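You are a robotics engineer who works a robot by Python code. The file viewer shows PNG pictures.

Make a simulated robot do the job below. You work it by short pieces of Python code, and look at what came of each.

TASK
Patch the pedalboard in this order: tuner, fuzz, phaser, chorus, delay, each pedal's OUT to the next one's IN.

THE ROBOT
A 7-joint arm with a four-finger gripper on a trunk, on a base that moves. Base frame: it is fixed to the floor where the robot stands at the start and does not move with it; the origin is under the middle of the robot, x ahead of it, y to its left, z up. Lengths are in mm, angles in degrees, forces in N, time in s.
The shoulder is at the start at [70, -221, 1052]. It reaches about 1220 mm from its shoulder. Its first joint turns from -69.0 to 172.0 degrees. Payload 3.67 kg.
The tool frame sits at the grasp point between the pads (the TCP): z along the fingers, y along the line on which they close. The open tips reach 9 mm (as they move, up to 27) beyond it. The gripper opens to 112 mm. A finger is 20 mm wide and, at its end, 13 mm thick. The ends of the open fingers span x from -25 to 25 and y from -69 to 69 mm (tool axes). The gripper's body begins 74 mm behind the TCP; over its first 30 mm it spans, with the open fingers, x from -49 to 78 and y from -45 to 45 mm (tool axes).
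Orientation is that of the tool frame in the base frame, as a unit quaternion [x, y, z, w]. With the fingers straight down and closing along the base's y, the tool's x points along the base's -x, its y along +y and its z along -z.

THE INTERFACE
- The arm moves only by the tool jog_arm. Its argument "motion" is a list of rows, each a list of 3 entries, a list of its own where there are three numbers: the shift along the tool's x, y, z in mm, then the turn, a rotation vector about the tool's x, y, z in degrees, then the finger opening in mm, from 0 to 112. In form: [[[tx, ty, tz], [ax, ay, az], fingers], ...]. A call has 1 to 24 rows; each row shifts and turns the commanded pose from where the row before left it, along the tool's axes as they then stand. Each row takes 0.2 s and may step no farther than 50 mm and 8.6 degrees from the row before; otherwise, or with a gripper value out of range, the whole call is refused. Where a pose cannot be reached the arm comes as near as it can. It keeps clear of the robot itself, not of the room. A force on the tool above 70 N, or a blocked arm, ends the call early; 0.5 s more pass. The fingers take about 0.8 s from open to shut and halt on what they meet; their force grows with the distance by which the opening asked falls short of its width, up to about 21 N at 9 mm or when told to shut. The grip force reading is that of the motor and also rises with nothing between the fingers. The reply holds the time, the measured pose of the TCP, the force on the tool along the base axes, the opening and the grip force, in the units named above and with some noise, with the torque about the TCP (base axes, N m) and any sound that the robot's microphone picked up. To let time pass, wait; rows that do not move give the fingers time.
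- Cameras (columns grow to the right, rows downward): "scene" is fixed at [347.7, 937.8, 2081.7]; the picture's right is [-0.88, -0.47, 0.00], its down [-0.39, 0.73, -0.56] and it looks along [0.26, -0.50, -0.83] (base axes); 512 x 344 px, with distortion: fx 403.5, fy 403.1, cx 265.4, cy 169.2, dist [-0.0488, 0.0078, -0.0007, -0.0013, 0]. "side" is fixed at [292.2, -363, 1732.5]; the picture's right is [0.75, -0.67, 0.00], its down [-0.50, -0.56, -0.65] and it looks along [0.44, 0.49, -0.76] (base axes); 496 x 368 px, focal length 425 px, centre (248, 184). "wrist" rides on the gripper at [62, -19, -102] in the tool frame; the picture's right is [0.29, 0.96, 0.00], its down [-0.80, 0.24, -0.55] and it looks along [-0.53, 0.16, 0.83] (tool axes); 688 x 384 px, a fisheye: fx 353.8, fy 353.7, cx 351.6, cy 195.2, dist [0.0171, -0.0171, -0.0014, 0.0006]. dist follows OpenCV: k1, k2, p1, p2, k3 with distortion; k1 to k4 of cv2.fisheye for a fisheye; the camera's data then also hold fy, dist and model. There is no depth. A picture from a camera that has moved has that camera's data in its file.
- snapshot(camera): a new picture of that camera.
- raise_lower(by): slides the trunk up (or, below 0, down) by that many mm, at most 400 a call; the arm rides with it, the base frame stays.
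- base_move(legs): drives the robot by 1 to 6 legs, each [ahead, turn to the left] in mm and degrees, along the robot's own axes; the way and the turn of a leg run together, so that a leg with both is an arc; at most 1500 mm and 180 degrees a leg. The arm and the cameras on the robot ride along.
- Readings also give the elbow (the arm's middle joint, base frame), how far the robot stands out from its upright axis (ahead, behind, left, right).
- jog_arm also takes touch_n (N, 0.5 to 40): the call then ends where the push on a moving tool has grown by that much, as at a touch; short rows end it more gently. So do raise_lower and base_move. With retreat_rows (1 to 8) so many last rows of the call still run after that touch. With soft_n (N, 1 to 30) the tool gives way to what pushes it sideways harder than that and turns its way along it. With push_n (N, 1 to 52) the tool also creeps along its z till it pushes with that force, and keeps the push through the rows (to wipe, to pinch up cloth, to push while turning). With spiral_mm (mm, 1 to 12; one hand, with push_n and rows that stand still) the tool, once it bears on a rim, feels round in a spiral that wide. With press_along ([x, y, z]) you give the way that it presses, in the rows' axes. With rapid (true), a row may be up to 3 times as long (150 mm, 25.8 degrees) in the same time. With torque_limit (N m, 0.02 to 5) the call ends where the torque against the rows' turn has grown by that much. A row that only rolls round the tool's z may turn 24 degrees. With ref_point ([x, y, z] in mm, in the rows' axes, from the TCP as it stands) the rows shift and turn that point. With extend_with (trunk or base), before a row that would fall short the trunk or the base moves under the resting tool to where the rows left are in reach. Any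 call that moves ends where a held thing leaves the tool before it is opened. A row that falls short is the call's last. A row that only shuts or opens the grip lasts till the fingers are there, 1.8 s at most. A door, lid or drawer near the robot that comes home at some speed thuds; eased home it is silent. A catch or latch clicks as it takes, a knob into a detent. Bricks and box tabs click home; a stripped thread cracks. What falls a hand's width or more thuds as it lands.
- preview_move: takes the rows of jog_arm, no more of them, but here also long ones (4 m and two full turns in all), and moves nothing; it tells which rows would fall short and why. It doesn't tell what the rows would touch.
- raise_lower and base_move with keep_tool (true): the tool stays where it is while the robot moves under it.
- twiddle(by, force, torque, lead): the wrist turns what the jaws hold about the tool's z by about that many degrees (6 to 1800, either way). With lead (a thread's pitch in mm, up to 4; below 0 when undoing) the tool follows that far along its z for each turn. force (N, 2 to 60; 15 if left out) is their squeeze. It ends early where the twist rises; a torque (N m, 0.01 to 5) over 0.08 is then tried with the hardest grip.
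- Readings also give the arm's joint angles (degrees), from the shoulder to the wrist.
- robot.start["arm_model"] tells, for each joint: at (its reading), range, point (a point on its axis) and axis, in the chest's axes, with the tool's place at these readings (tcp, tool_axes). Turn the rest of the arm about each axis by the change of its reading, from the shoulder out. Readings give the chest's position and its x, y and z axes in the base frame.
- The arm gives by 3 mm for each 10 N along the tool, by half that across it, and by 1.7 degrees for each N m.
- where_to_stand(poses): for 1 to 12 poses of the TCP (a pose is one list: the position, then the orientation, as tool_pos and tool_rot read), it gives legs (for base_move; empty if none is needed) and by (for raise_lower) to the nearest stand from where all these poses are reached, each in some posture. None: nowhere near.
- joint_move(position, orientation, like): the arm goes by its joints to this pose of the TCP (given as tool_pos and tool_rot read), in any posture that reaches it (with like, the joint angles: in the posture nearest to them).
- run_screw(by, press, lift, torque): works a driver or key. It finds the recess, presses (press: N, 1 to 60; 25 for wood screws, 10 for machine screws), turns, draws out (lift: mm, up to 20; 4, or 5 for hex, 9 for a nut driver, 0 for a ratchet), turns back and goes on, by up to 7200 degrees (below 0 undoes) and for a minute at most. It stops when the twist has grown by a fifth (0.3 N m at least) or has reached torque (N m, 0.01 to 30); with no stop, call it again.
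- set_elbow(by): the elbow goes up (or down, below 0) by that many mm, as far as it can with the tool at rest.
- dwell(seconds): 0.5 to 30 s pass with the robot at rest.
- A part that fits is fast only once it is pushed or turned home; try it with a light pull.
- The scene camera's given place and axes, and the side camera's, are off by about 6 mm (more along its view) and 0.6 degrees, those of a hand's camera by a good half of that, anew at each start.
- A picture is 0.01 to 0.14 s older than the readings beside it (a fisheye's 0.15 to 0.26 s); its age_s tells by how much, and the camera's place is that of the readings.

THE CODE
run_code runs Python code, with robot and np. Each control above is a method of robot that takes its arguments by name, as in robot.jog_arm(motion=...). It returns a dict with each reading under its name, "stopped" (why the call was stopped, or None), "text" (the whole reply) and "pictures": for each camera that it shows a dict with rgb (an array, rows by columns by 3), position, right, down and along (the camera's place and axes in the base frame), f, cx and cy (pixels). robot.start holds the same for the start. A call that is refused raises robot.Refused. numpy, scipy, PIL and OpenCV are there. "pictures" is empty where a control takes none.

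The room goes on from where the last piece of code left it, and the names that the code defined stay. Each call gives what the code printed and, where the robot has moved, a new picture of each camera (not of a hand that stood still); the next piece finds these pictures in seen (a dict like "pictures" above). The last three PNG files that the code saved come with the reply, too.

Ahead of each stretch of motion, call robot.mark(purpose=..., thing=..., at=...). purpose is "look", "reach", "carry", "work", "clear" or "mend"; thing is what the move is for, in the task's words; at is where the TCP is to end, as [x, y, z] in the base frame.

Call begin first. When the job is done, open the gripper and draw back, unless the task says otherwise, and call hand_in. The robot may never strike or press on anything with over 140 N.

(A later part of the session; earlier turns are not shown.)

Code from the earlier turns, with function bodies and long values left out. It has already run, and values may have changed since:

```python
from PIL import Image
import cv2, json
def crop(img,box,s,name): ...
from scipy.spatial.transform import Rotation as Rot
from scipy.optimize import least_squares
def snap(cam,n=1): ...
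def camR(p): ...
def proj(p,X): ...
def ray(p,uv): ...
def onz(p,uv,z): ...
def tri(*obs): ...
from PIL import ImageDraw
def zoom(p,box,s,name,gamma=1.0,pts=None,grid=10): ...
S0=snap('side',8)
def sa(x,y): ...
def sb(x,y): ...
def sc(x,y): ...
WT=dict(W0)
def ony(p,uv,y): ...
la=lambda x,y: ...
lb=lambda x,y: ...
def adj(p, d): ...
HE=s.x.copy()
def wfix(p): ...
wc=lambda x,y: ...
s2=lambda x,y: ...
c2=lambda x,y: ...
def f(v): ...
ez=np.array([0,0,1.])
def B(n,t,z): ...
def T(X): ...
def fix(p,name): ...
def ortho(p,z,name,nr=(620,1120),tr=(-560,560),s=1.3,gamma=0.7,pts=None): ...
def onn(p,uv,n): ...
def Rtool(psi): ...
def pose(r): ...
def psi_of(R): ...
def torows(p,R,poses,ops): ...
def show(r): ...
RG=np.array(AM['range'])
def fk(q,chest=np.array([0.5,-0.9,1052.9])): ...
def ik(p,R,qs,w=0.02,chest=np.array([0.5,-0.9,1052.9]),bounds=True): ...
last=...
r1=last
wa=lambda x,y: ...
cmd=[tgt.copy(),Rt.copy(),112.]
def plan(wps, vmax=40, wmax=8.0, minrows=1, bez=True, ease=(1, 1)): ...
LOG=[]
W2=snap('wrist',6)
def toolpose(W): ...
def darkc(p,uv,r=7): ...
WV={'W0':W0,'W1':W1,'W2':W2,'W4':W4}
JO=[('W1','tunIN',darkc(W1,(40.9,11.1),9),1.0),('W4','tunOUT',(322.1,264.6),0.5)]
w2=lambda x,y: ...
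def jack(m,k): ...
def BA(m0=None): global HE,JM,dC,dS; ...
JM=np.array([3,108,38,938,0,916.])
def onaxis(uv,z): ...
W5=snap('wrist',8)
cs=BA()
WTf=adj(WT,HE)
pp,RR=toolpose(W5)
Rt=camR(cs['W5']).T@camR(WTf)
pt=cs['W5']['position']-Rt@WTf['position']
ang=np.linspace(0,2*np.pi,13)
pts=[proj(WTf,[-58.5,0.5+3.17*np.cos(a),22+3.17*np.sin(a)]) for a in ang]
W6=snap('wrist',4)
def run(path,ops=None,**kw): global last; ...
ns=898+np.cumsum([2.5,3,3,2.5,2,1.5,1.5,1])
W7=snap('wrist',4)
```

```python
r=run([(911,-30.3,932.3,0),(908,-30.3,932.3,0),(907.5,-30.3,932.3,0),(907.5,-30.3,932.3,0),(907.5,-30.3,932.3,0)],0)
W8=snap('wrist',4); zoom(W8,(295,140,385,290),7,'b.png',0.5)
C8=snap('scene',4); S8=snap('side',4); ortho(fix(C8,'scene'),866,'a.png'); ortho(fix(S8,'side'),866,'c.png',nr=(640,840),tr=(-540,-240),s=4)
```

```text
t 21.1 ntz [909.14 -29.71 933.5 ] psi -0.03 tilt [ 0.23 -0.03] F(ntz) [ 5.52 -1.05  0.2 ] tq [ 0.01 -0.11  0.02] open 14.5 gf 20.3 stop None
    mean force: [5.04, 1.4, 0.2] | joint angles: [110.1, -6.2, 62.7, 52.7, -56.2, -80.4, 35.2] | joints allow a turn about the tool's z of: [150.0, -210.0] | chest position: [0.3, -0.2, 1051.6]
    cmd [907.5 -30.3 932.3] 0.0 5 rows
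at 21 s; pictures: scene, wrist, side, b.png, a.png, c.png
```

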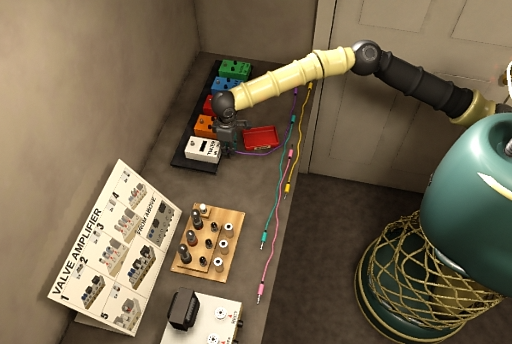

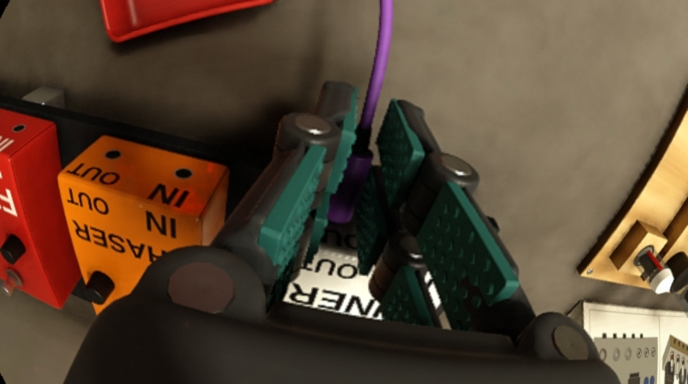

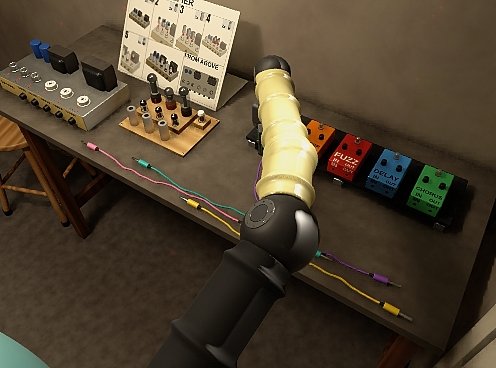

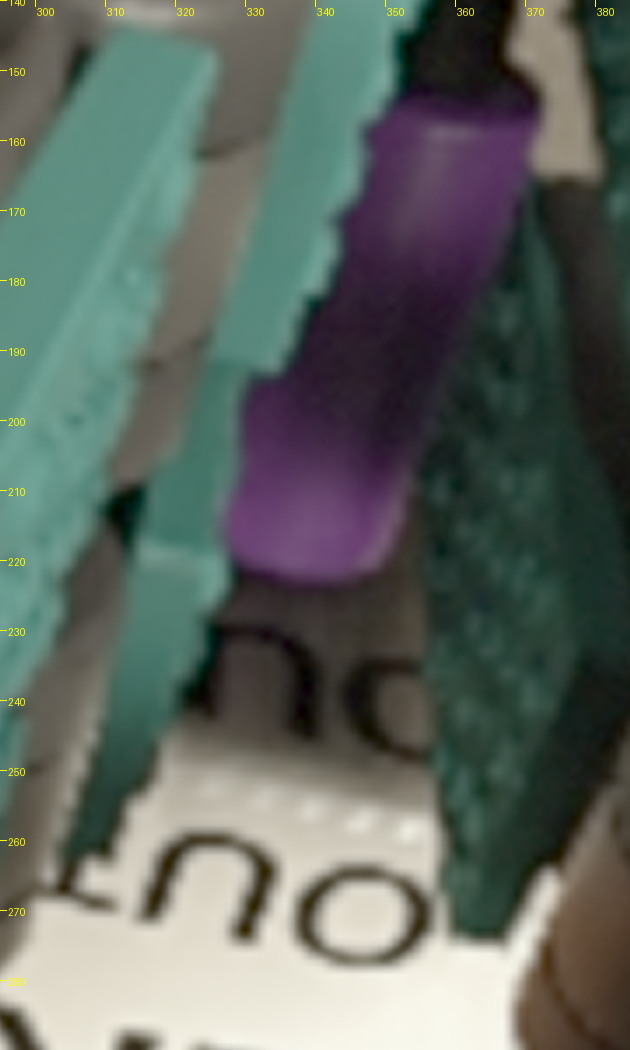

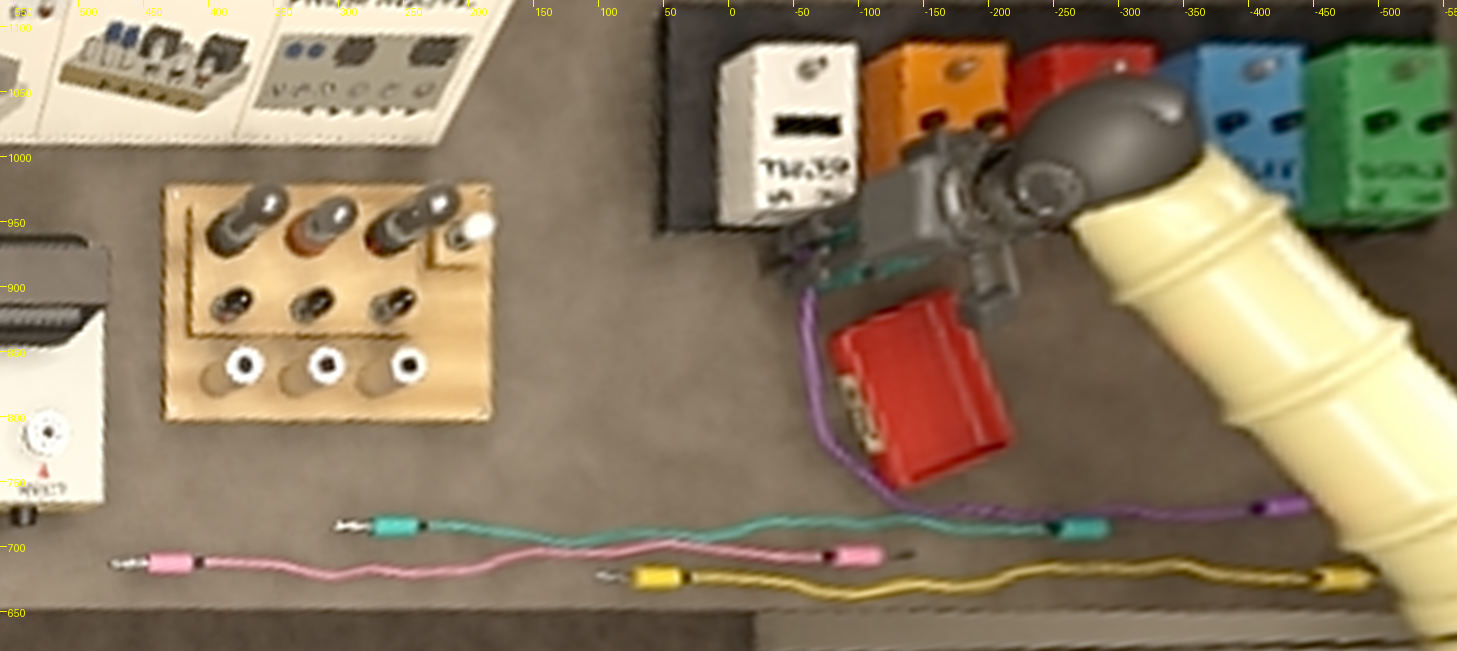

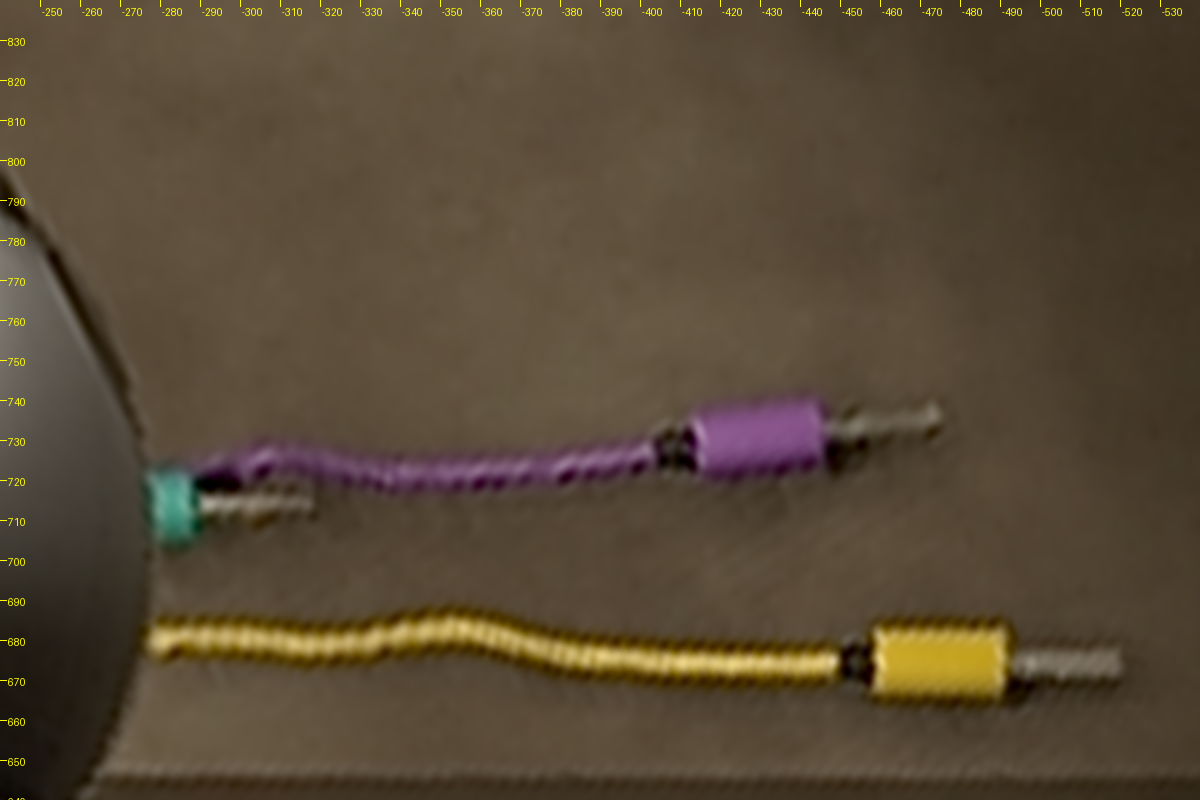

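```python
robot.mark(purpose='clear',thing="purple plug in the tuner's OUT",at=[float(a) for a in B(903,-30,965).round()])
SEAT={'tunOUT':(909.2,-29.9,932.6)}
pre=np.array([(908.5,-30.3,932.3,0),(908.5,-30.3,932.3,0)])
run(pre,24)
path=plan([(907,-30.3,975,0),(880,-60,1015,-8),(760,-330,1010,-68),(729.6,-416.6,975,-83.4),(729.6,-416.6,912,-83.4)],vmax=42,wmax=7.5)
print(path.round(0))
robot.mark(purpose='reach',thing="purple lead's second plug",at=[float(a) for a in B(729.6,-416.6,888.6).round()])
run(path,24)
```

```text
t 22.6 ntz [906.88 -30.   932.6 ] psi 0.20 tilt [ 0.11 -0.02] F(ntz) [ 1.    0.23 -0.5 ] tq [-0.02 -0.01  0.  ] open 23.8 gf 0.1 stop None
    joint angles: [110.1, -6.2, 62.6, 53.0, -56.0, -80.4, 35.3] | joints allow a turn about the tool's z of: [150.0, -210.0] | chest position: [-0.2, -0.2, 1051.7]
    cmd [908.5 -30.3 932.3] 0.0 2 rows
[[ 907.  -31.  947.   -0.]
 [ 900.  -40.  975.   -2.]
 [ 883.  -67.  996.   -9.]
 [ 867.  -97. 1004.  -16.]
 [ 852. -128. 1008.  -23.]
 [ 837. -159. 1010.  -30.]
 [ 823. -190. 1010.  -37.]
 [ 809. -222. 1009.  -44.]
 [ 795. -254. 1008.  -51.]
 [ 781. -287. 1005.  -58.]
 [ 767. -321. 1000.  -65.]
 [ 753. -355.  992.  -72.]
 [ 740. -389.  976.  -78.]
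 [ 732. -410.  948.  -82.]
 [ 730. -416.  924.  -83.]
 [ 730. -417.  912.  -83.]]
t 25.9 ntz [ 744.08 -376.66  978.5 ] psi -75.80 tilt [-0.16  0.33] F(ntz) [ 0.29 -0.08  0.4 ] tq [ 0.01 -0.01  0.01] open 23.8 gf 0.2 stop stopped in row 15: the arm was blocked (forearm on something outside); the commanded pose is now the measured one
    joint angles: [130.4, 27.2, 44.0, 88.9, -51.5, -70.6, 100.0] | joints allow a turn about the tool's z of: [120.0, -280.0] | the forearm leant on something, up to 37 N | chest position: [0.5, 1.2, 1051.8] | stops so far: 1 | stopped in row 15: the arm was blocked (forearm on something outside); the commanded pose is now the measured one
    cmd [ 744.08 -376.66  978.5 ] -83.4 16 rows
at 26 s; pictures: scene, wrist, side
```

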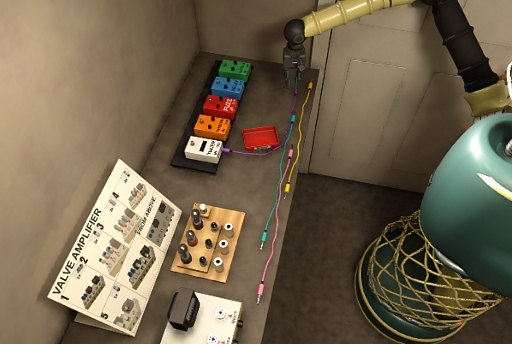

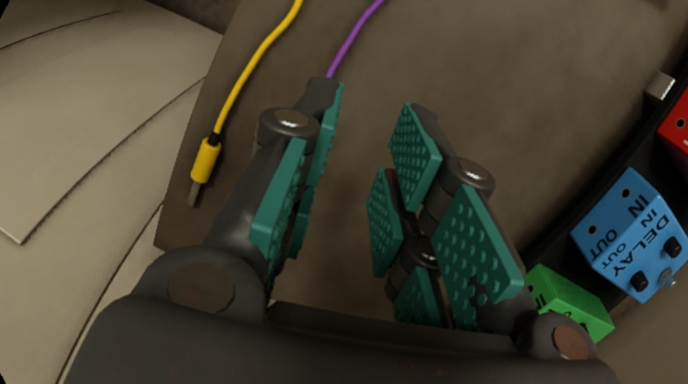

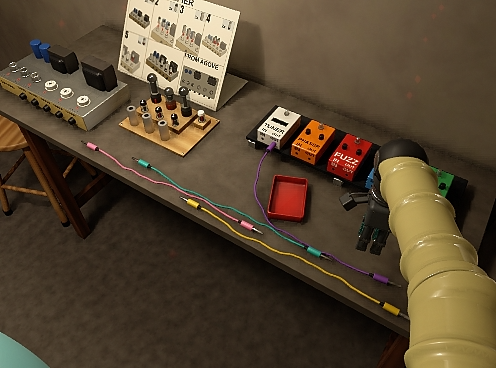

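```python
cmd[0],cmd[1]=pose(last)
print(last['text'])
a,A,pts=fk(np.array(last['joint angles']),np.array(last['chest position'])); print(T(pts).round(), T(last['elbow']))
C9=snap('scene',4); S9=snap('side',4); W9=snap('wrist',4)
zoom(C9,(180,0,512,220),4,'a.png',0.8,grid=20)
zoom(S0,(380,230,496,368),7,'b.png',0.6)
zoom(W9,(0,0,344,384),3,'c.png',0.7,grid=20)
```

```text
t: 25.9
tool_pos: [818.8, -158.4, 978.5]
tool_rot: [0.499, 0.866, 0.001, -0.003]
contact_force: [0.3, 0.0, 0.4]
ft_torque: [0.01, -0.01, 0.01]
opening: 23.8
gripper_force: 0.2
joint angles: [130.4, 27.2, 44.0, 88.9, -51.5, -70.6, 100.0]
elbow: [446.9, -434.1, 1337.1]
joints allow a turn about the tool's z of: [120.0, -280.0]
the forearm leant on something, up to 37 N
trunk travel left (down, up): [-499.0, 341.0]
robot x, y, heading: [-0.4, 0.2, 0.0]
stands out: [883.0, 280.0, 300.0, 533.0]
chest position: [0.5, 1.2, 1051.8]
chest axes: [[1.0, 0.0005, -0.0005], [-0.0005, 1.0, -0.0013], [0.0005, 0.0013, 1.0]]
stops so far: 1
stopped in row 15: the arm was blocked (forearm on something outside); the commanded pose is now the measured one
[[  31. -149. 1052.]
 [   7. -231. 1052.]
 [  89. -329. 1142.]
 [ 312. -541. 1339.]
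 [ 463. -505. 1310.]
 [ 743. -378. 1202.]
 [ 743. -378. 1147.]] [ 310.88 -539.92 1337.1 ]
at 26 s; pictures: a.png, b.png, c.png
```

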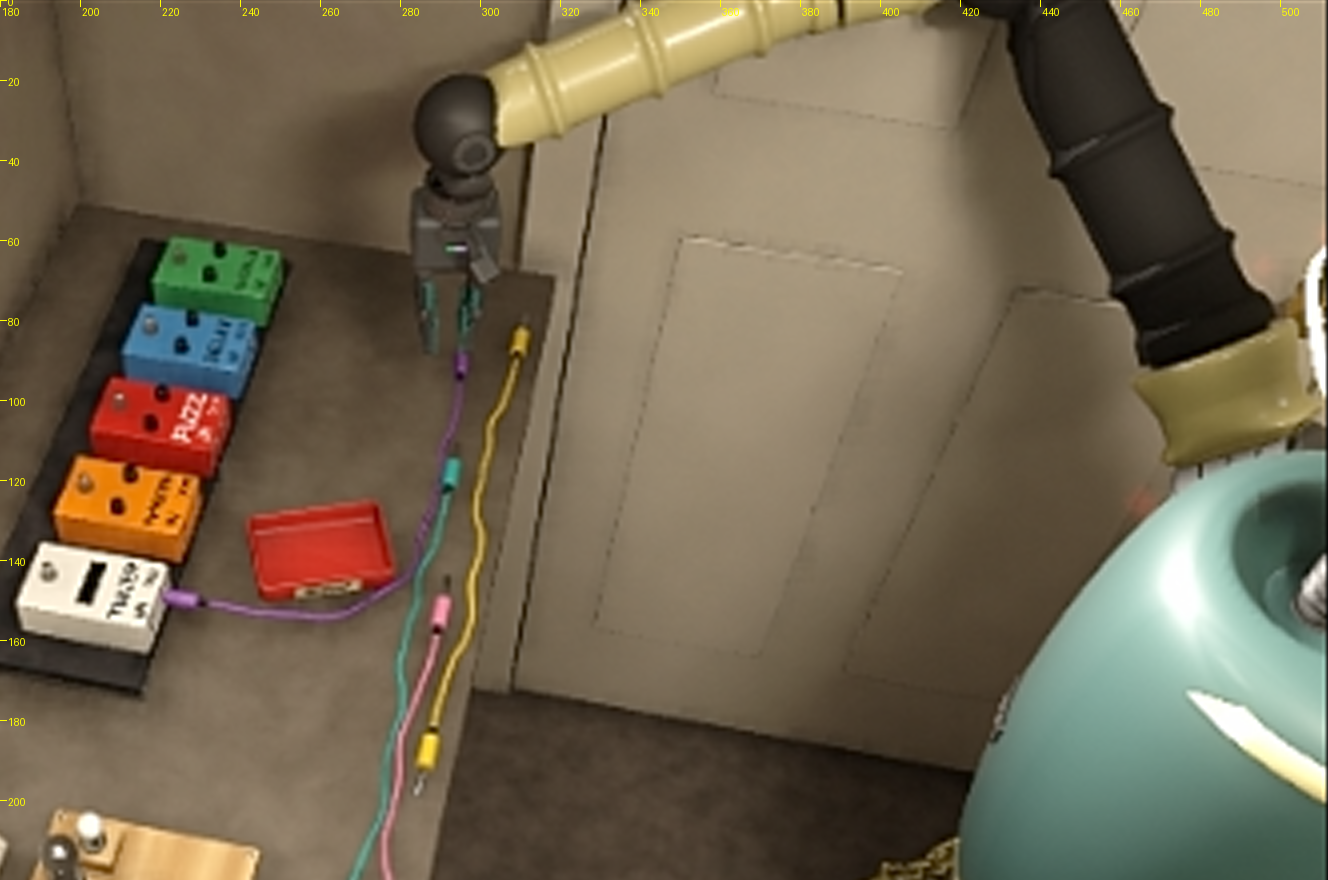

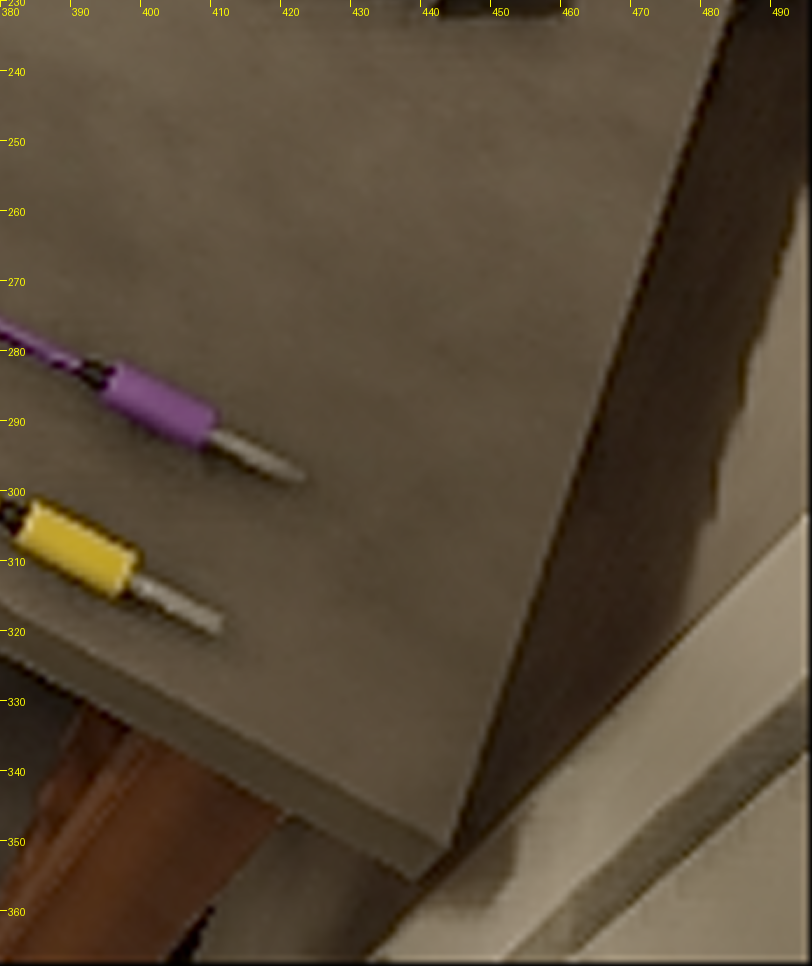

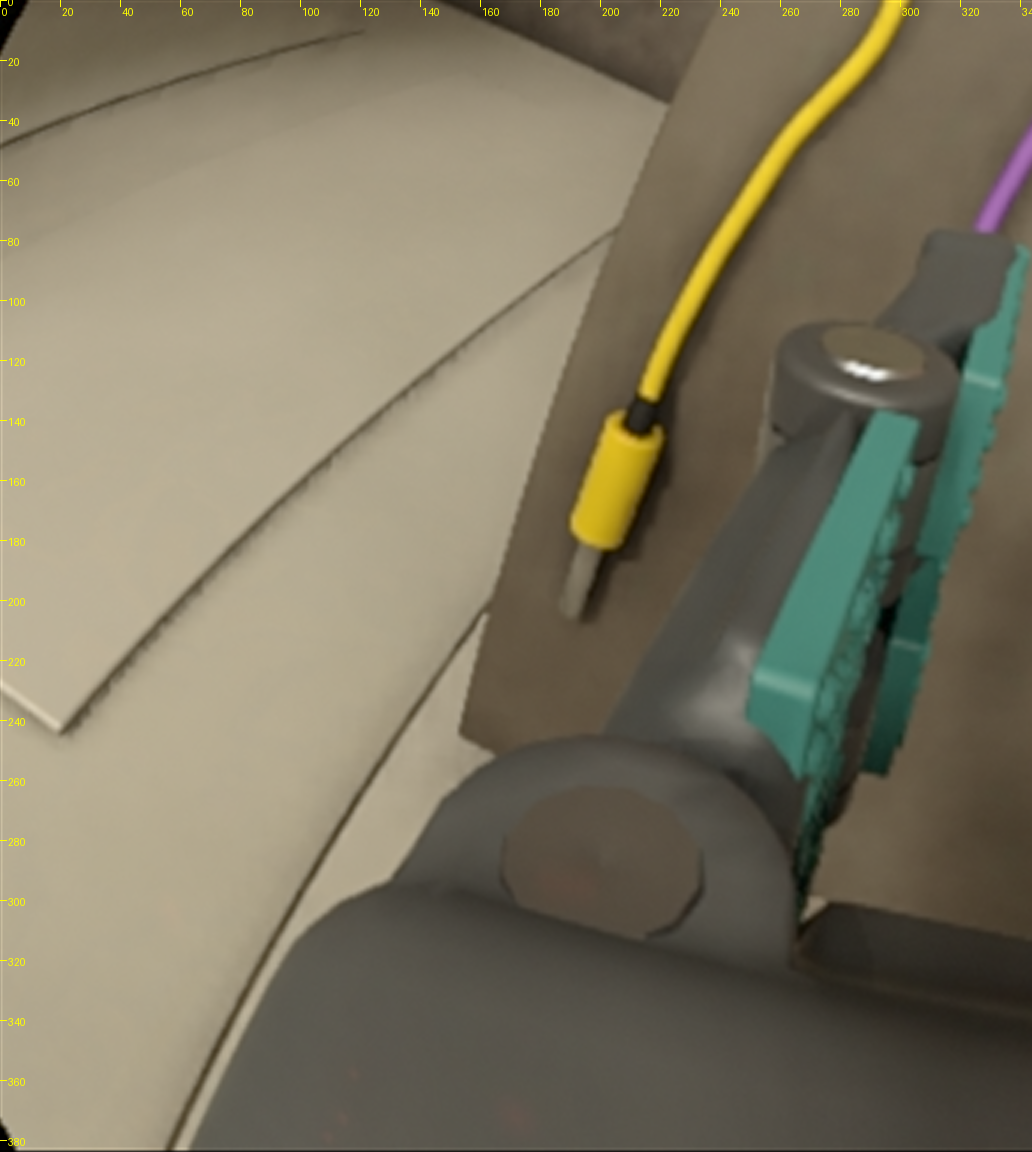

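```python
Cf=fix(C9,'scene')
for u in [(180+515/4,690/4),(180+970/4,770/4),(180+480/4,690/4)]: print('door foot',T(onz(Cf,u,0)))
print('table corner',T(onz(Cf,(180+554/4,277/4),859)),T(onz(fix(S0,'side'),(380+452/7,230+848/7),859)))
ch=np.array(last['chest position']); qc=np.array(last['joint angles'])
def swivel(q):
    a,A,pts=fk(q,ch); S,E,Wr=pts[1],pts[3],pts[5]; u=(Wr-S)/np.linalg.norm(Wr-S); e=E-S-u*((E-S)@u); up=ez-u*u[2]; up/=np.linalg.norm(up)
    return np.degrees(np.arctan2(e@np.cross(u,up),e@up))
def ik2(p,R,qs,sw):
    def f(q):
        a,A,_=fk(q,ch); return np.r_[a-p,Rot.from_matrix(A@R.T).as_rotvec()*300,(swivel(q)-sw)*1,0.001*(q-qs)]
    s=least_squares(f,qs); return s.x
print('swivel now',swivel(qc),[round(swivel(np.array(r['joint angles']))) for r in [robot.start,r1]+LOG])
for sw in (40,25,10,0):
    print('sw',sw); q=qc.copy()
    for w in [(744,-377,978,-76),(730,-417,888,-83),(909,-208,932,0),(715,-262,888,-90),(717,190,888,90),(697,-90,888,-90),(909,-425,932,0),(677,-463,888,-90),(909,-463,932,0),(678,40,888,90)]:
        q=ik2(B(*w[:3]),Rtool(w[3]),q,sw); print('  ',w,q.round(),T(fk(q,ch)[2][3]).round())
```

```text
door foot [ 624.6  -620.48    0.  ]
door foot [ -75.02 -624.84    0.  ]
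door foot [ 677.87 -608.7     0.  ]
table corner [ 653.74 -588.45  859.  ] [ 649.35 -598.18  859.  ]
swivel now 49.16293389894783 [68, 68, 68, 67, 67, 56, 56, 56, 56, 55, 55, 49]
sw 40
   (744, -377, 978, -76) [135.  22.  35.  89. -44. -66.  96.] [ 314. -504. 1374.]
   (730, -417, 888, -83) [130.  25.  32.  92. -49. -59. 103.] [ 322. -533. 1337.]
   (909, -208, 932, 0) [117.   2.  45.  59. -42. -73.  21.] [ 465. -356. 1267.]
   (715, -262, 888, -90) [130.  18.  40.  98. -50. -57. 124.] [ 357. -473. 1353.]
   (717, 190, 888, 90) [123. -17.  59.  77. -46. -64. -32.] [ 463. -172. 1299.]
   (697, -90, 888, -90) [128.   7.  49.  99. -50. -57. 139.] [ 404. -383. 1354.]
   (909, -425, 932, 0) [116.  13.  39.  53. -41. -75.   6.] [ 438. -448. 1249.]
   (677, -463, 888, -90) [135.  30.  27.  98. -50. -57. 108.] [ 274. -563. 1352.]
   (909, -463, 932, 0) [115.  14.  38.  50. -41. -76.   3.] [ 436. -460. 1241.]
   (678, 40, 888, 90) [127.  -2.  55.  96. -49. -58. -32.] [ 432. -299. 1347.]
sw 25
   (744, -377, 978, -76) [140.  14.  23.  89. -29. -59.  86.] [ 319. -432. 1418.]
   (730, -417, 888, -83) [135.  16.  20.  92. -33. -52.  92.] [ 337. -461. 1384.]
   (909, -208, 932, 0) [122.  -3.  32.  59. -27. -69.  15.] [ 461. -309. 1297.]
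   (715, -262, 888, -90) [136.   9.  28.  98. -34. -49. 114.] [ 357. -396. 1402.]
   (717, 190, 888, 90) [130. -22.  49.  77. -30. -58. -40.] [ 429. -120. 1338.]
   (697, -90, 888, -90) [136.  -1.  38.  99. -34. -49. 128.] [ 384. -307. 1404.]
   (909, -425, 932, 0) [119.   7.  25.  53. -26. -71.  -0.] [ 444. -407. 1276.]
   (677, -463, 888, -90) [139.  20.  15.  98. -34. -49.  97.] [ 295. -489. 1402.]
   (909, -463, 932, 0) [118.   9.  24.  50. -26. -73.  -3.] [ 443. -421. 1266.]
   (678, 40, 888, 90) [135.  -9.  45.  96. -33. -50. -43.] [ 400. -230. 1395.]
sw 10
   (744, -377, 978, -76) [143.   4.  11.  89. -12. -55.  74.] [ 330. -352. 1443.]
   (730, -417, 888, -83) [138.   6.   8.  92. -14. -47.  79.] [ 356. -380. 1410.]
   (909, -208, 932, 0) [125. -10.  19.  59. -11. -66.   7.] [ 458. -256. 1313.]
   (715, -262, 888, -90) [140.  -1.  17.  98. -14. -44.  99.] [ 358. -308. 1430.]
   (717, 190, 888, 90) [137. -29.  40.  77. -12. -54. -51.] [ 391.  -60. 1360.]
   (697, -90, 888, -90) [142. -10.  28.  99. -14. -44. 113.] [ 364. -221. 1432.]
   (909, -425, 932, 0) [121.   1.  11.  53. -11. -69.  -7.] [ 452. -360. 1291.]
   (677, -463, 888, -90) [141.   9.   4.  98. -14. -44.  82.] [ 322. -405. 1429.]
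   (909, -463, 932, 0) [120.   3.  10.  50. -11. -70. -10.] [ 453. -378. 1280.]
   (678, 40, 888, 90) [142. -17.  36.  96. -14. -45. -57.] [ 366. -151. 1422.]
sw 0
   (744, -377, 978, -76) [144.  -3.   4.  89.  -0. -55.  65.] [ 340. -297. 1448.]
   (730, -417, 888, -83) [138.  -1.   1.  92.  -0. -46.  69.] [ 370. -324. 1415.]
   (909, -208, 932, 0) [126. -14.  10.  59.  -0. -66.   1.] [ 456. -220. 1317.]
   (715, -262, 888, -90) [142.  -8.  11.  98.  -0. -43.  88.] [ 361. -247. 1435.]
   (717, 190, 888, 90) [142. -33.  35.  77.  -0. -54. -59.] [ 366.  -18. 1365.]
   (697, -90, 888, -90) [145. -17.  22.  99.  -0. -43. 102.] [ 351. -161. 1437.]
   (909, -425, 932, 0) [122.  -3.   2.  53.  -0. -69. -12.] [ 459. -328. 1294.]
   (677, -463, 888, -90) [141.   2.  -2.  98.  -0. -43.  71.] [ 342. -347. 1435.]
   (909, -463, 932, 0) [120.  -1.   1.  50.  -0. -70. -14.] [ 460. -348. 1283.]
   (678, 40, 888, 90) [147. -23.  31.  96.  -0. -44. -68.] [ 343.  -96. 1427.]
at 26 s; pictures: none, as the robot has not moved
```

```python
robot.mark(purpose='mend',thing='elbow clear of the door',at=[float(a) for a in np.round(last['tool_pos'])])
last=robot.set_elbow(by=102); show(last); print(T(last['elbow']),swivel(np.array(last['joint angles'])))
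def simpath(q,path,sub=3,Wt=np.ones(7)):
    out=[]
    for w in path:
        p,R=B(*w[:3]),Rtool(w[3])
        for it in range(sub*3):
            a,A,pts=fk(q,ch); e=np.r_[p-a,Rot.from_matrix(R@A.T).as_rotvec()*300]
            Jm=np.zeros((6,7))
            for j in range(7):
                d=np.zeros(7); d[j]=1e-3; a2,A2,_=fk(q+d,ch); Jm[:,j]=np.r_[a2-a,Rot.from_matrix(A2@A.T).as_rotvec()*300]/1e-3
            q=q+Wt*(np.linalg.pinv(Jm*Wt)@e)*min(1,1/max(1,sub-it))
        out.append(q.copy())
    return np.array(out)
o=simpath(np.array([110.1,-6.2,62.6,53,-56,-80.4,35.3]),path[:13]); print(o[-1].round(),swivel(o[-1]))
```

```text
t 27.7 ntz [ 743.41 -378.65  978.7 ] psi -75.74 tilt [-0.07  0.57] F(ntz) [-0.48 -1.32  0.9 ] tq [ 0.04 -0.01 -0.01] open 23.8 gf 0.0 stop None
    joint angles: [141.8, 8.1, 15.8, 88.8, -18.7, -56.8, 78.3] | the forearm leant on something, up to 14 N | chest position: [-1.4, 0.1, 1050.8] | stops so far: 1
[ 322.07 -388.19 1435.5 ] 16.265394005194135
[131.  28.  43.  89. -52. -70. 102.] 49.09508283991207
at 28 s; pictures: scene, wrist, side
```

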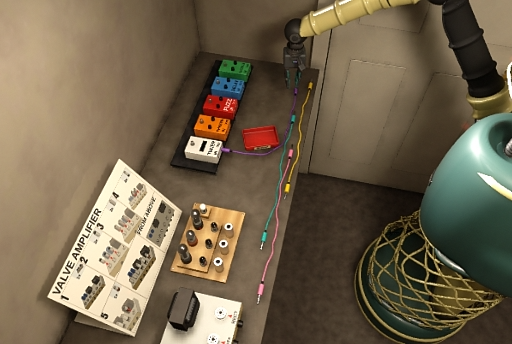

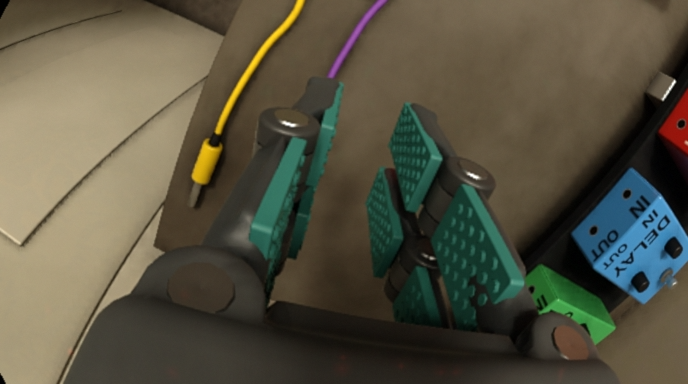

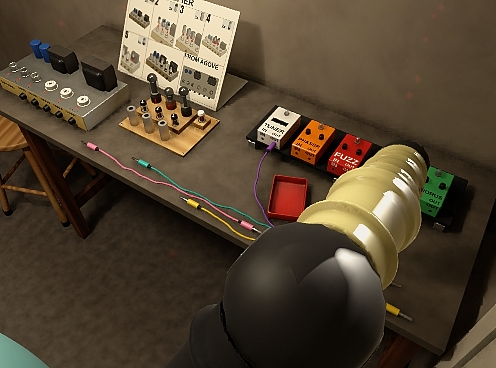

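```python
W10=snap('wrist',4); pp,RR=toolpose(W10); p_,R_=pose(last)
cmd[0]=(pp+p_)/2; cmd[1]=Rot.from_matrix([RR,R_]).mean().as_matrix()
def check(path,verbose=True):
    o=simpath(np.array(last['joint angles']),path); E=np.array([T(fk(q,ch)[2][3]) for q in o])
    mg=np.minimum(o-RG[:,0],RG[:,1]-o).min(0)
    if verbose: print('elbow t min %.0f'%E[:,1].min(),'joint margins',mg.round(),'end',o[-1].round(),'swivel %.0f'%swivel(o[-1]))
    assert E[:,1].min()>-480,'elbow near door'
    return o
def go(path,ops=None,**kw):
    check(path); return run(path,ops,**kw)
path=plan([(729.6,-416.6,965,-83.4),(729.6,-416.6,912,-83.4)],vmax=22)
robot.mark(purpose='reach',thing="purple lead's second plug",at=[float(a) for a in B(729.6,-416.6,888.6).round()])
go(path,24)
W11=snap('wrist',6); pp,RR=toolpose(W11); print(T(pp),psi_of(RR),np.degrees(T(RR[:,2])))
def toolview(W,z,name,xr=(-80,40),yr=(-45,45),s=8,gamma=0.6,marks=()):
    # picture resampled on the plane z=const of the tool frame; up = forward (-x), left = +y
    x=np.arange(xr[0],xr[1],1/s); y=np.arange(yr[1],yr[0],-1/s); YY,XX_=np.meshgrid(y,x)
    uv=proj(WTf,np.c_[XX_.ravel(),YY.ravel(),np.full(YY.size,z)]).reshape(*YY.shape,2).astype(np.float32)
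    o=cv2.remap((np.clip(W['raw']/255,0,1)**gamma*255).astype(np.float32),uv[...,0],uv[...,1],cv2.INTER_CUBIC)
    im=Image.fromarray(np.clip(o,0,255).astype(np.uint8)); d=ImageDraw.Draw(im)
    for a in range(int(np.ceil(yr[0]/10)*10),yr[1],10):
        u=(yr[1]-a)*s; d.line([(u,0),(u,8)],fill=(255,255,0)); d.text((u+2,8),str(a),fill=(255,255,0))
    for a in range(int(np.ceil(xr[0]/10)*10),xr[1],10):
        u=(a-xr[0])*s; d.line([(0,u),(8,u)],fill=(255,255,0)); d.text((10,u-4),str(a),fill=(255,255,0))
    for a,b in marks:
        X_,Y_=(yr[1]-b)*s,(a-xr[0])*s; d.line([(X_-5,Y_),(X_+5,Y_)],fill=(255,0,255)); d.line([(X_,Y_-5),(X_,Y_+5)],fill=(255,0,255))
    im.save(name)
MK=[(4,7.5),(4,-7.5),(-29,7.5),(-29,-7.5),(-58,0),(13,0)]
toolview(W11,912-867.3,'a.png',marks=MK); toolview(W2,908-867.3,'b.png',marks=MK)
```

```text
elbow t min -401 joint margins [ 28.  31. 132.  52. 145.  59.  89.] end [139.   9.  12.  92. -19. -50.  83.] swivel 14
t 29.4 ntz [ 729.76 -417.81  912.8 ] psi -83.31 tilt [ 0.06 -0.25] F(ntz) [-0.07  0.12 -0.3 ] tq [-0.    0.02  0.04] open 23.8 gf 0.0 stop None
    joint angles: [139.0, 8.1, 11.0, 91.5, -17.8, -49.9, 82.2] | joints allow a turn about the tool's z of: [120.0, -280.0] | chest position: [-1.5, 0.4, 1050.8] | stops so far: 1
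    cmd [ 729.6 -416.6  912. ] -83.4 6 rows
[ 729.02 -417.89  912.91] -83.36701941215978 [  0.2   -0.18 -57.3 ]
at 29 s; pictures: scene, wrist, side, a.png, b.png
```

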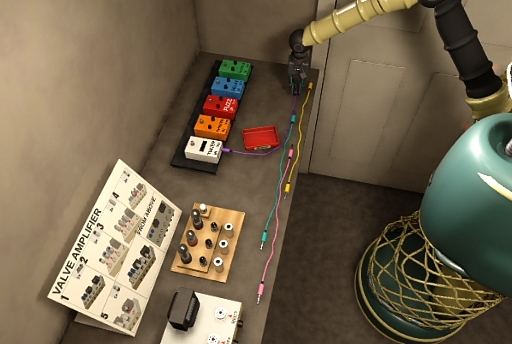

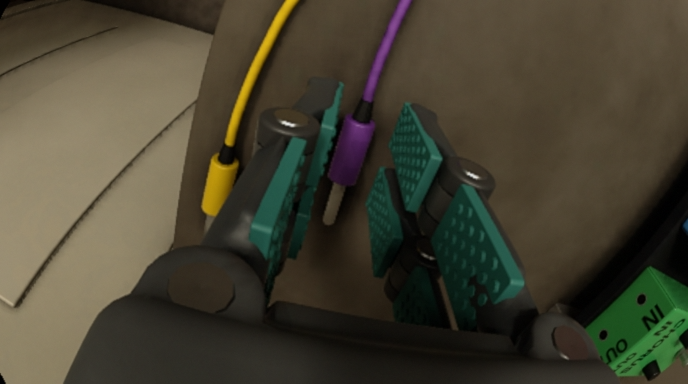

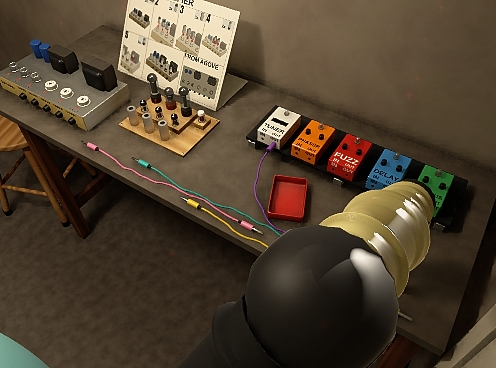

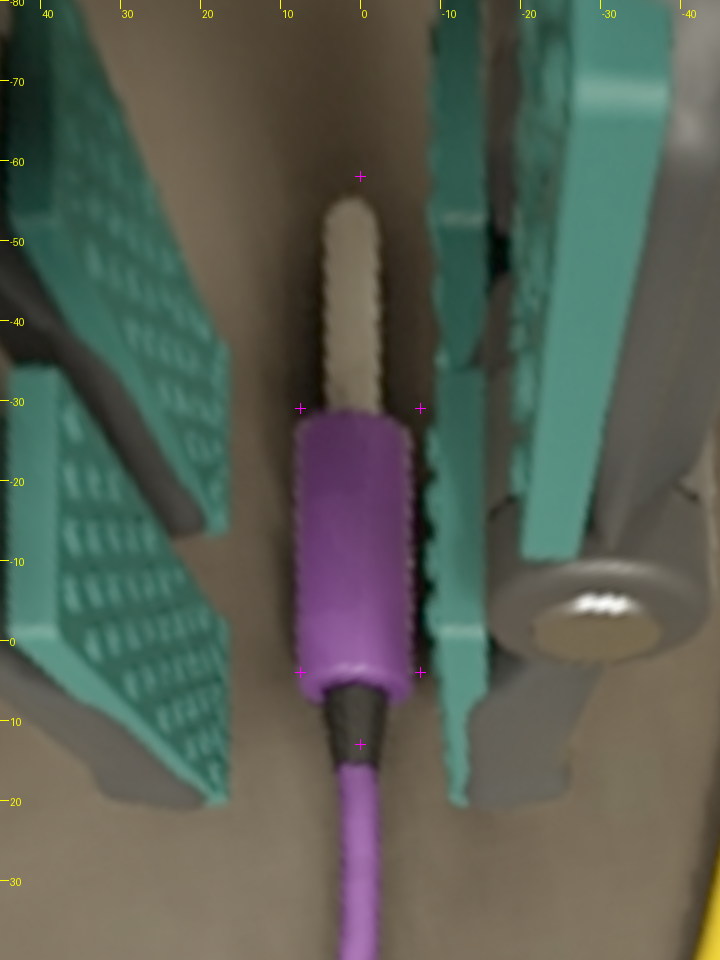

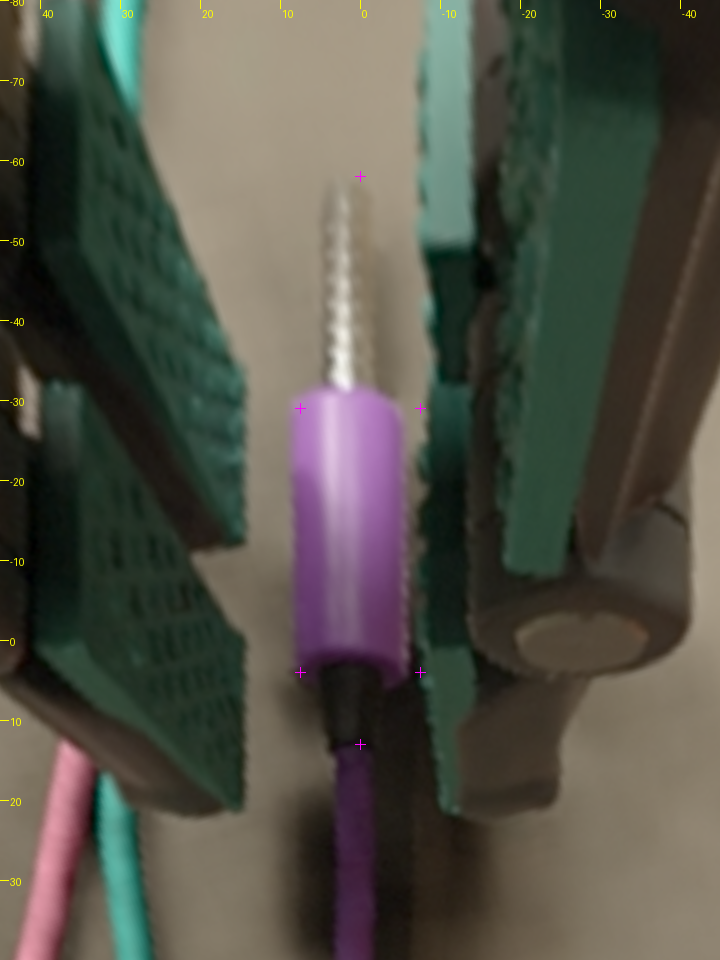

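```python
cmd[0]=B(729.4,-417.8,912.6)
def grab(dx,dy,dpsi,op=None,z=888.5):
    op=cmd[2] if op is None else op
    q=T(cmd[0]+cmd[1]@np.array([dx,dy,0])); ps=psi_of(cmd[1])+dpsi; z0=T(cmd[0])[2]
    zs=[z0-(z0-z-4.5)*0.4,z+4.5,z+1.5,z]
    path=[(q[0],q[1],zz,ps) for zz in zs]
    r=go(path,op,touch_n=4)
    if not r['stopped']: r=run([path[-1]],0)
    return r
grab(2.8,0.6,0.5)
W12=snap('wrist',6); toolview(W12,21.5,'a.png',marks=MK,gamma=0.5); toolview(W5,21.5,'b.png',marks=MK,gamma=0.5)
```

```text
elbow t min -398 joint margins [ 32.  31. 136.  52. 146.  66.  90.] end [137.   8.  11.  92. -18. -48.  82.] swivel 13
t 30.9 ntz [ 729.41 -415.01  889.5 ] psi -83.31 tilt [ 0.06 -0.25] F(ntz) [-0.84 -0.39  0.  ] tq [0.03 0.   0.01] open 23.8 gf 0.1 stop None
    joint angles: [137.6, 7.6, 10.7, 92.0, -17.7, -47.8, 82.4] | joints allow a turn about the tool's z of: [120.0, -280.0] | chest position: [-1.5, 0.4, 1050.8] | stops so far: 1
    cmd [ 729.67 -414.95  888.5 ] -82.9 4 rows
t 31.4 ntz [ 729.44 -414.91  889.  ] psi -83.31 tilt [ 0.06 -0.25] F(ntz) [-0.76  0.63 -0.1 ] tq [ 0.01 -0.   -0.01] open 14.5 gf 20.7 stop None
    mean force: [0.11, 0.33, 0.07] | joint angles: [137.5, 7.6, 10.7, 92.0, -17.7, -47.8, 82.3] | joints allow a turn about the tool's z of: [120.0, -280.0] | chest position: [-1.5, 0.4, 1050.8] | stops so far: 1
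    cmd [ 729.67 -414.95  888.5 ] -82.9 1 rows
at 31 s; pictures: scene, wrist, side, a.png, b.png
```

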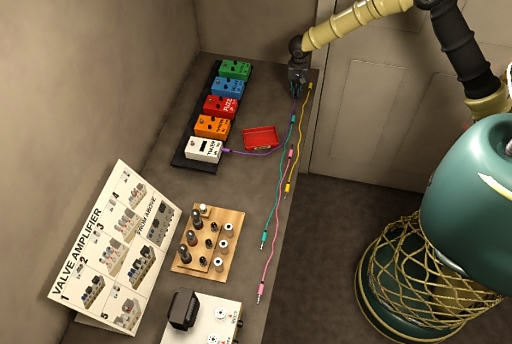

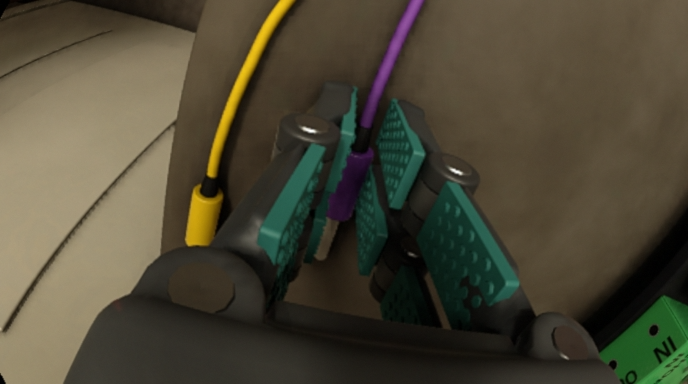

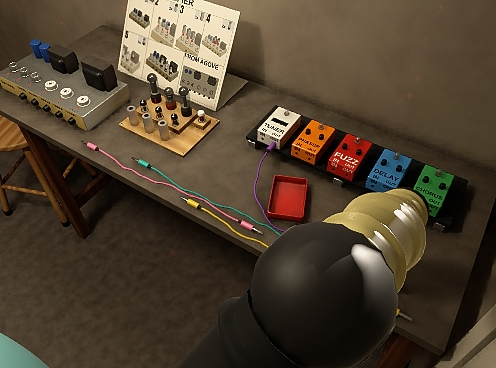

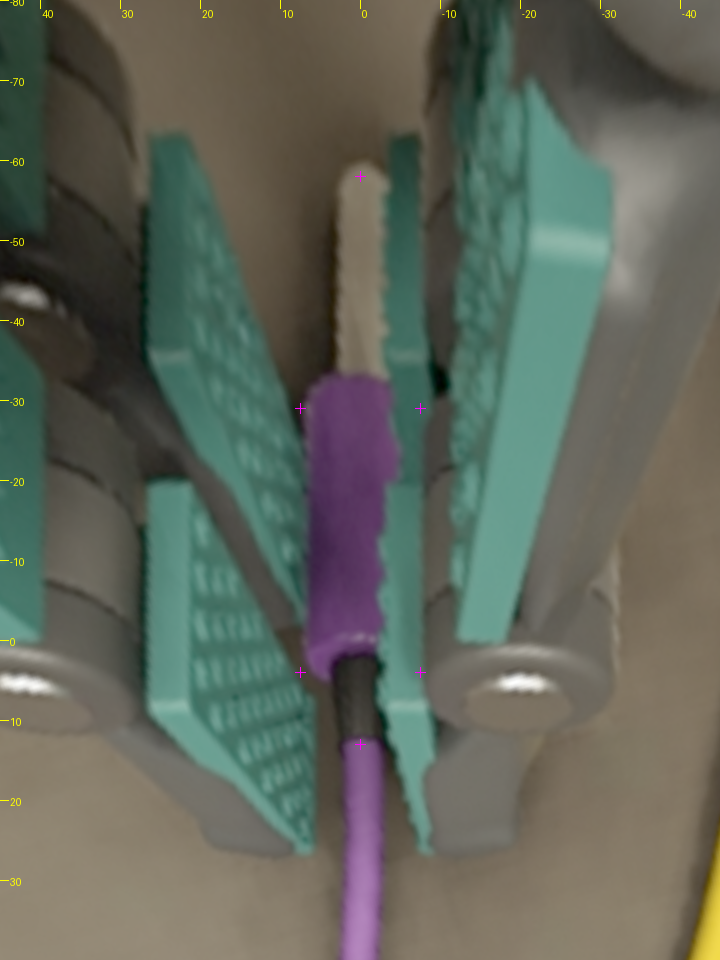

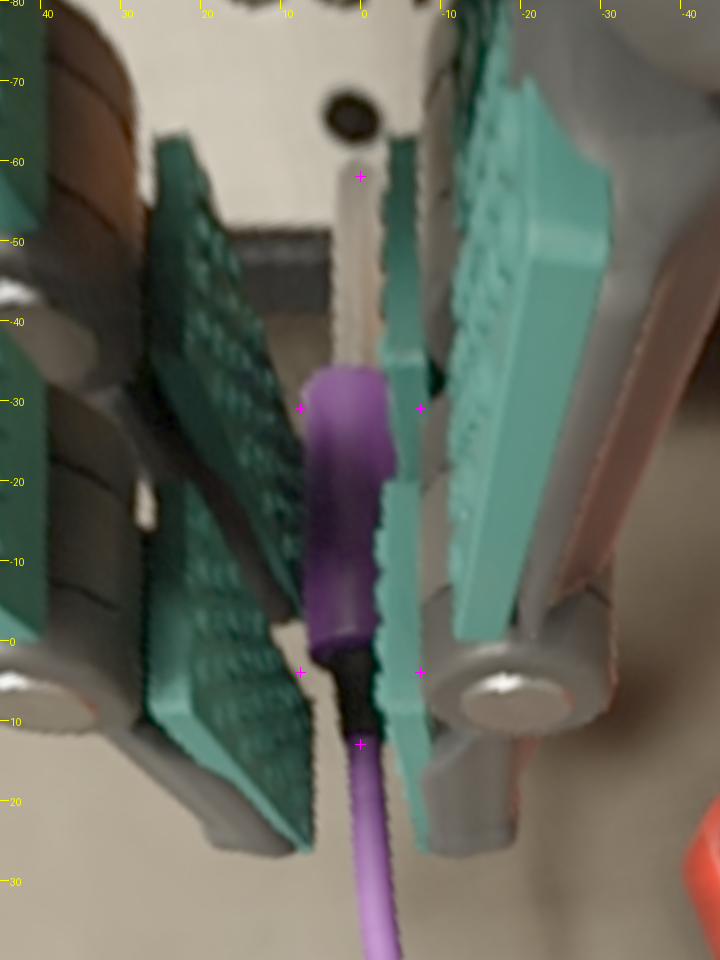

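```python
path=plan([(731,-414,935,-82),(790,-370,965,-55),(850,-260,960,-12),(860,-210,935,0),(875.5,-208.2,933,0)],vmax=30,wmax=7)
print(path.round(0))
robot.mark(purpose='carry',thing="purple lead's plug to the fuzz's IN",at=[float(a) for a in B(909,-208,933).round()])
go(path,0)
def look(k,name='a.png',r_=10):
    W=snap('wrist',8); pp,RR=toolpose(W); print('cam-derived',T(pp),round(psi_of(RR),2),np.degrees(T(RR[:,2]))[:2])
    u=proj(wfix(W),jack(JM,k)); c=darkc(W,u,r_); print('hole px',np.round(c,1),'pred',u,'on z=21.5',onz(WTf,c,21.5))
    toolview(W,21.5,name,xr=(-85,20),yr=(-25,25),s=11,marks=MK,gamma=0.7); return W,c
W13,c=look('fuzIN')
C13=snap('scene',4); ortho(fix(C13,'scene'),866,'b.png')
print('ref',onz(WTf,(317.8,267.4),21.5))
```

```text
[[ 731. -414.  900.  -82.]
 [ 737. -409.  921.  -79.]
 [ 751. -398.  939.  -73.]
 [ 764. -385.  949.  -66.]
 [ 777. -371.  954.  -59.]
 [ 790. -357.  958.  -52.]
 [ 801. -342.  960.  -45.]
 [ 812. -325.  961.  -38.]
 [ 822. -308.  960.  -31.]
 [ 832. -290.  959.  -24.]
 [ 841. -270.  956.  -18.]
 [ 849. -248.  950.  -11.]
 [ 858. -226.  942.   -4.]
 [ 867. -212.  935.   -1.]
 [ 876. -208.  933.    0.]]
elbow t min -397 joint margins [ 31.  24. 111.  52. 131.  48.  91.] end [124.   1.  36.  67. -33. -67.  20.] swivel 30
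t 34.9 ntz [ 876.77 -207.23  931.8 ] psi -0.50 tilt [ 0.05 -0.47] F(ntz) [ 0.07 -0.12  0.4 ] tq [0.   0.   0.01] open 14.5 gf 21.0 stop None
    joint angles: [123.6, 0.6, 36.0, 66.6, -33.0, -66.8, 20.4] | joints allow a turn about the tool's z of: [160.0, -200.0] | chest position: [0.3, 0.5, 1051.6] | stops so far: 1
    cmd [ 875.5 -208.2  933. ] 0.0 15 rows
cam-derived [ 875.66 -206.84  931.04] -0.59 [ 0.01 -0.42]
hole px [316.5 264.8] pred [314.6  263.55] on z=21.5 [-63.13  -0.55  21.5 ]
ref [-64.75   0.47  21.5 ]
at 35 s; pictures: scene, wrist, side, a.png, b.png
```

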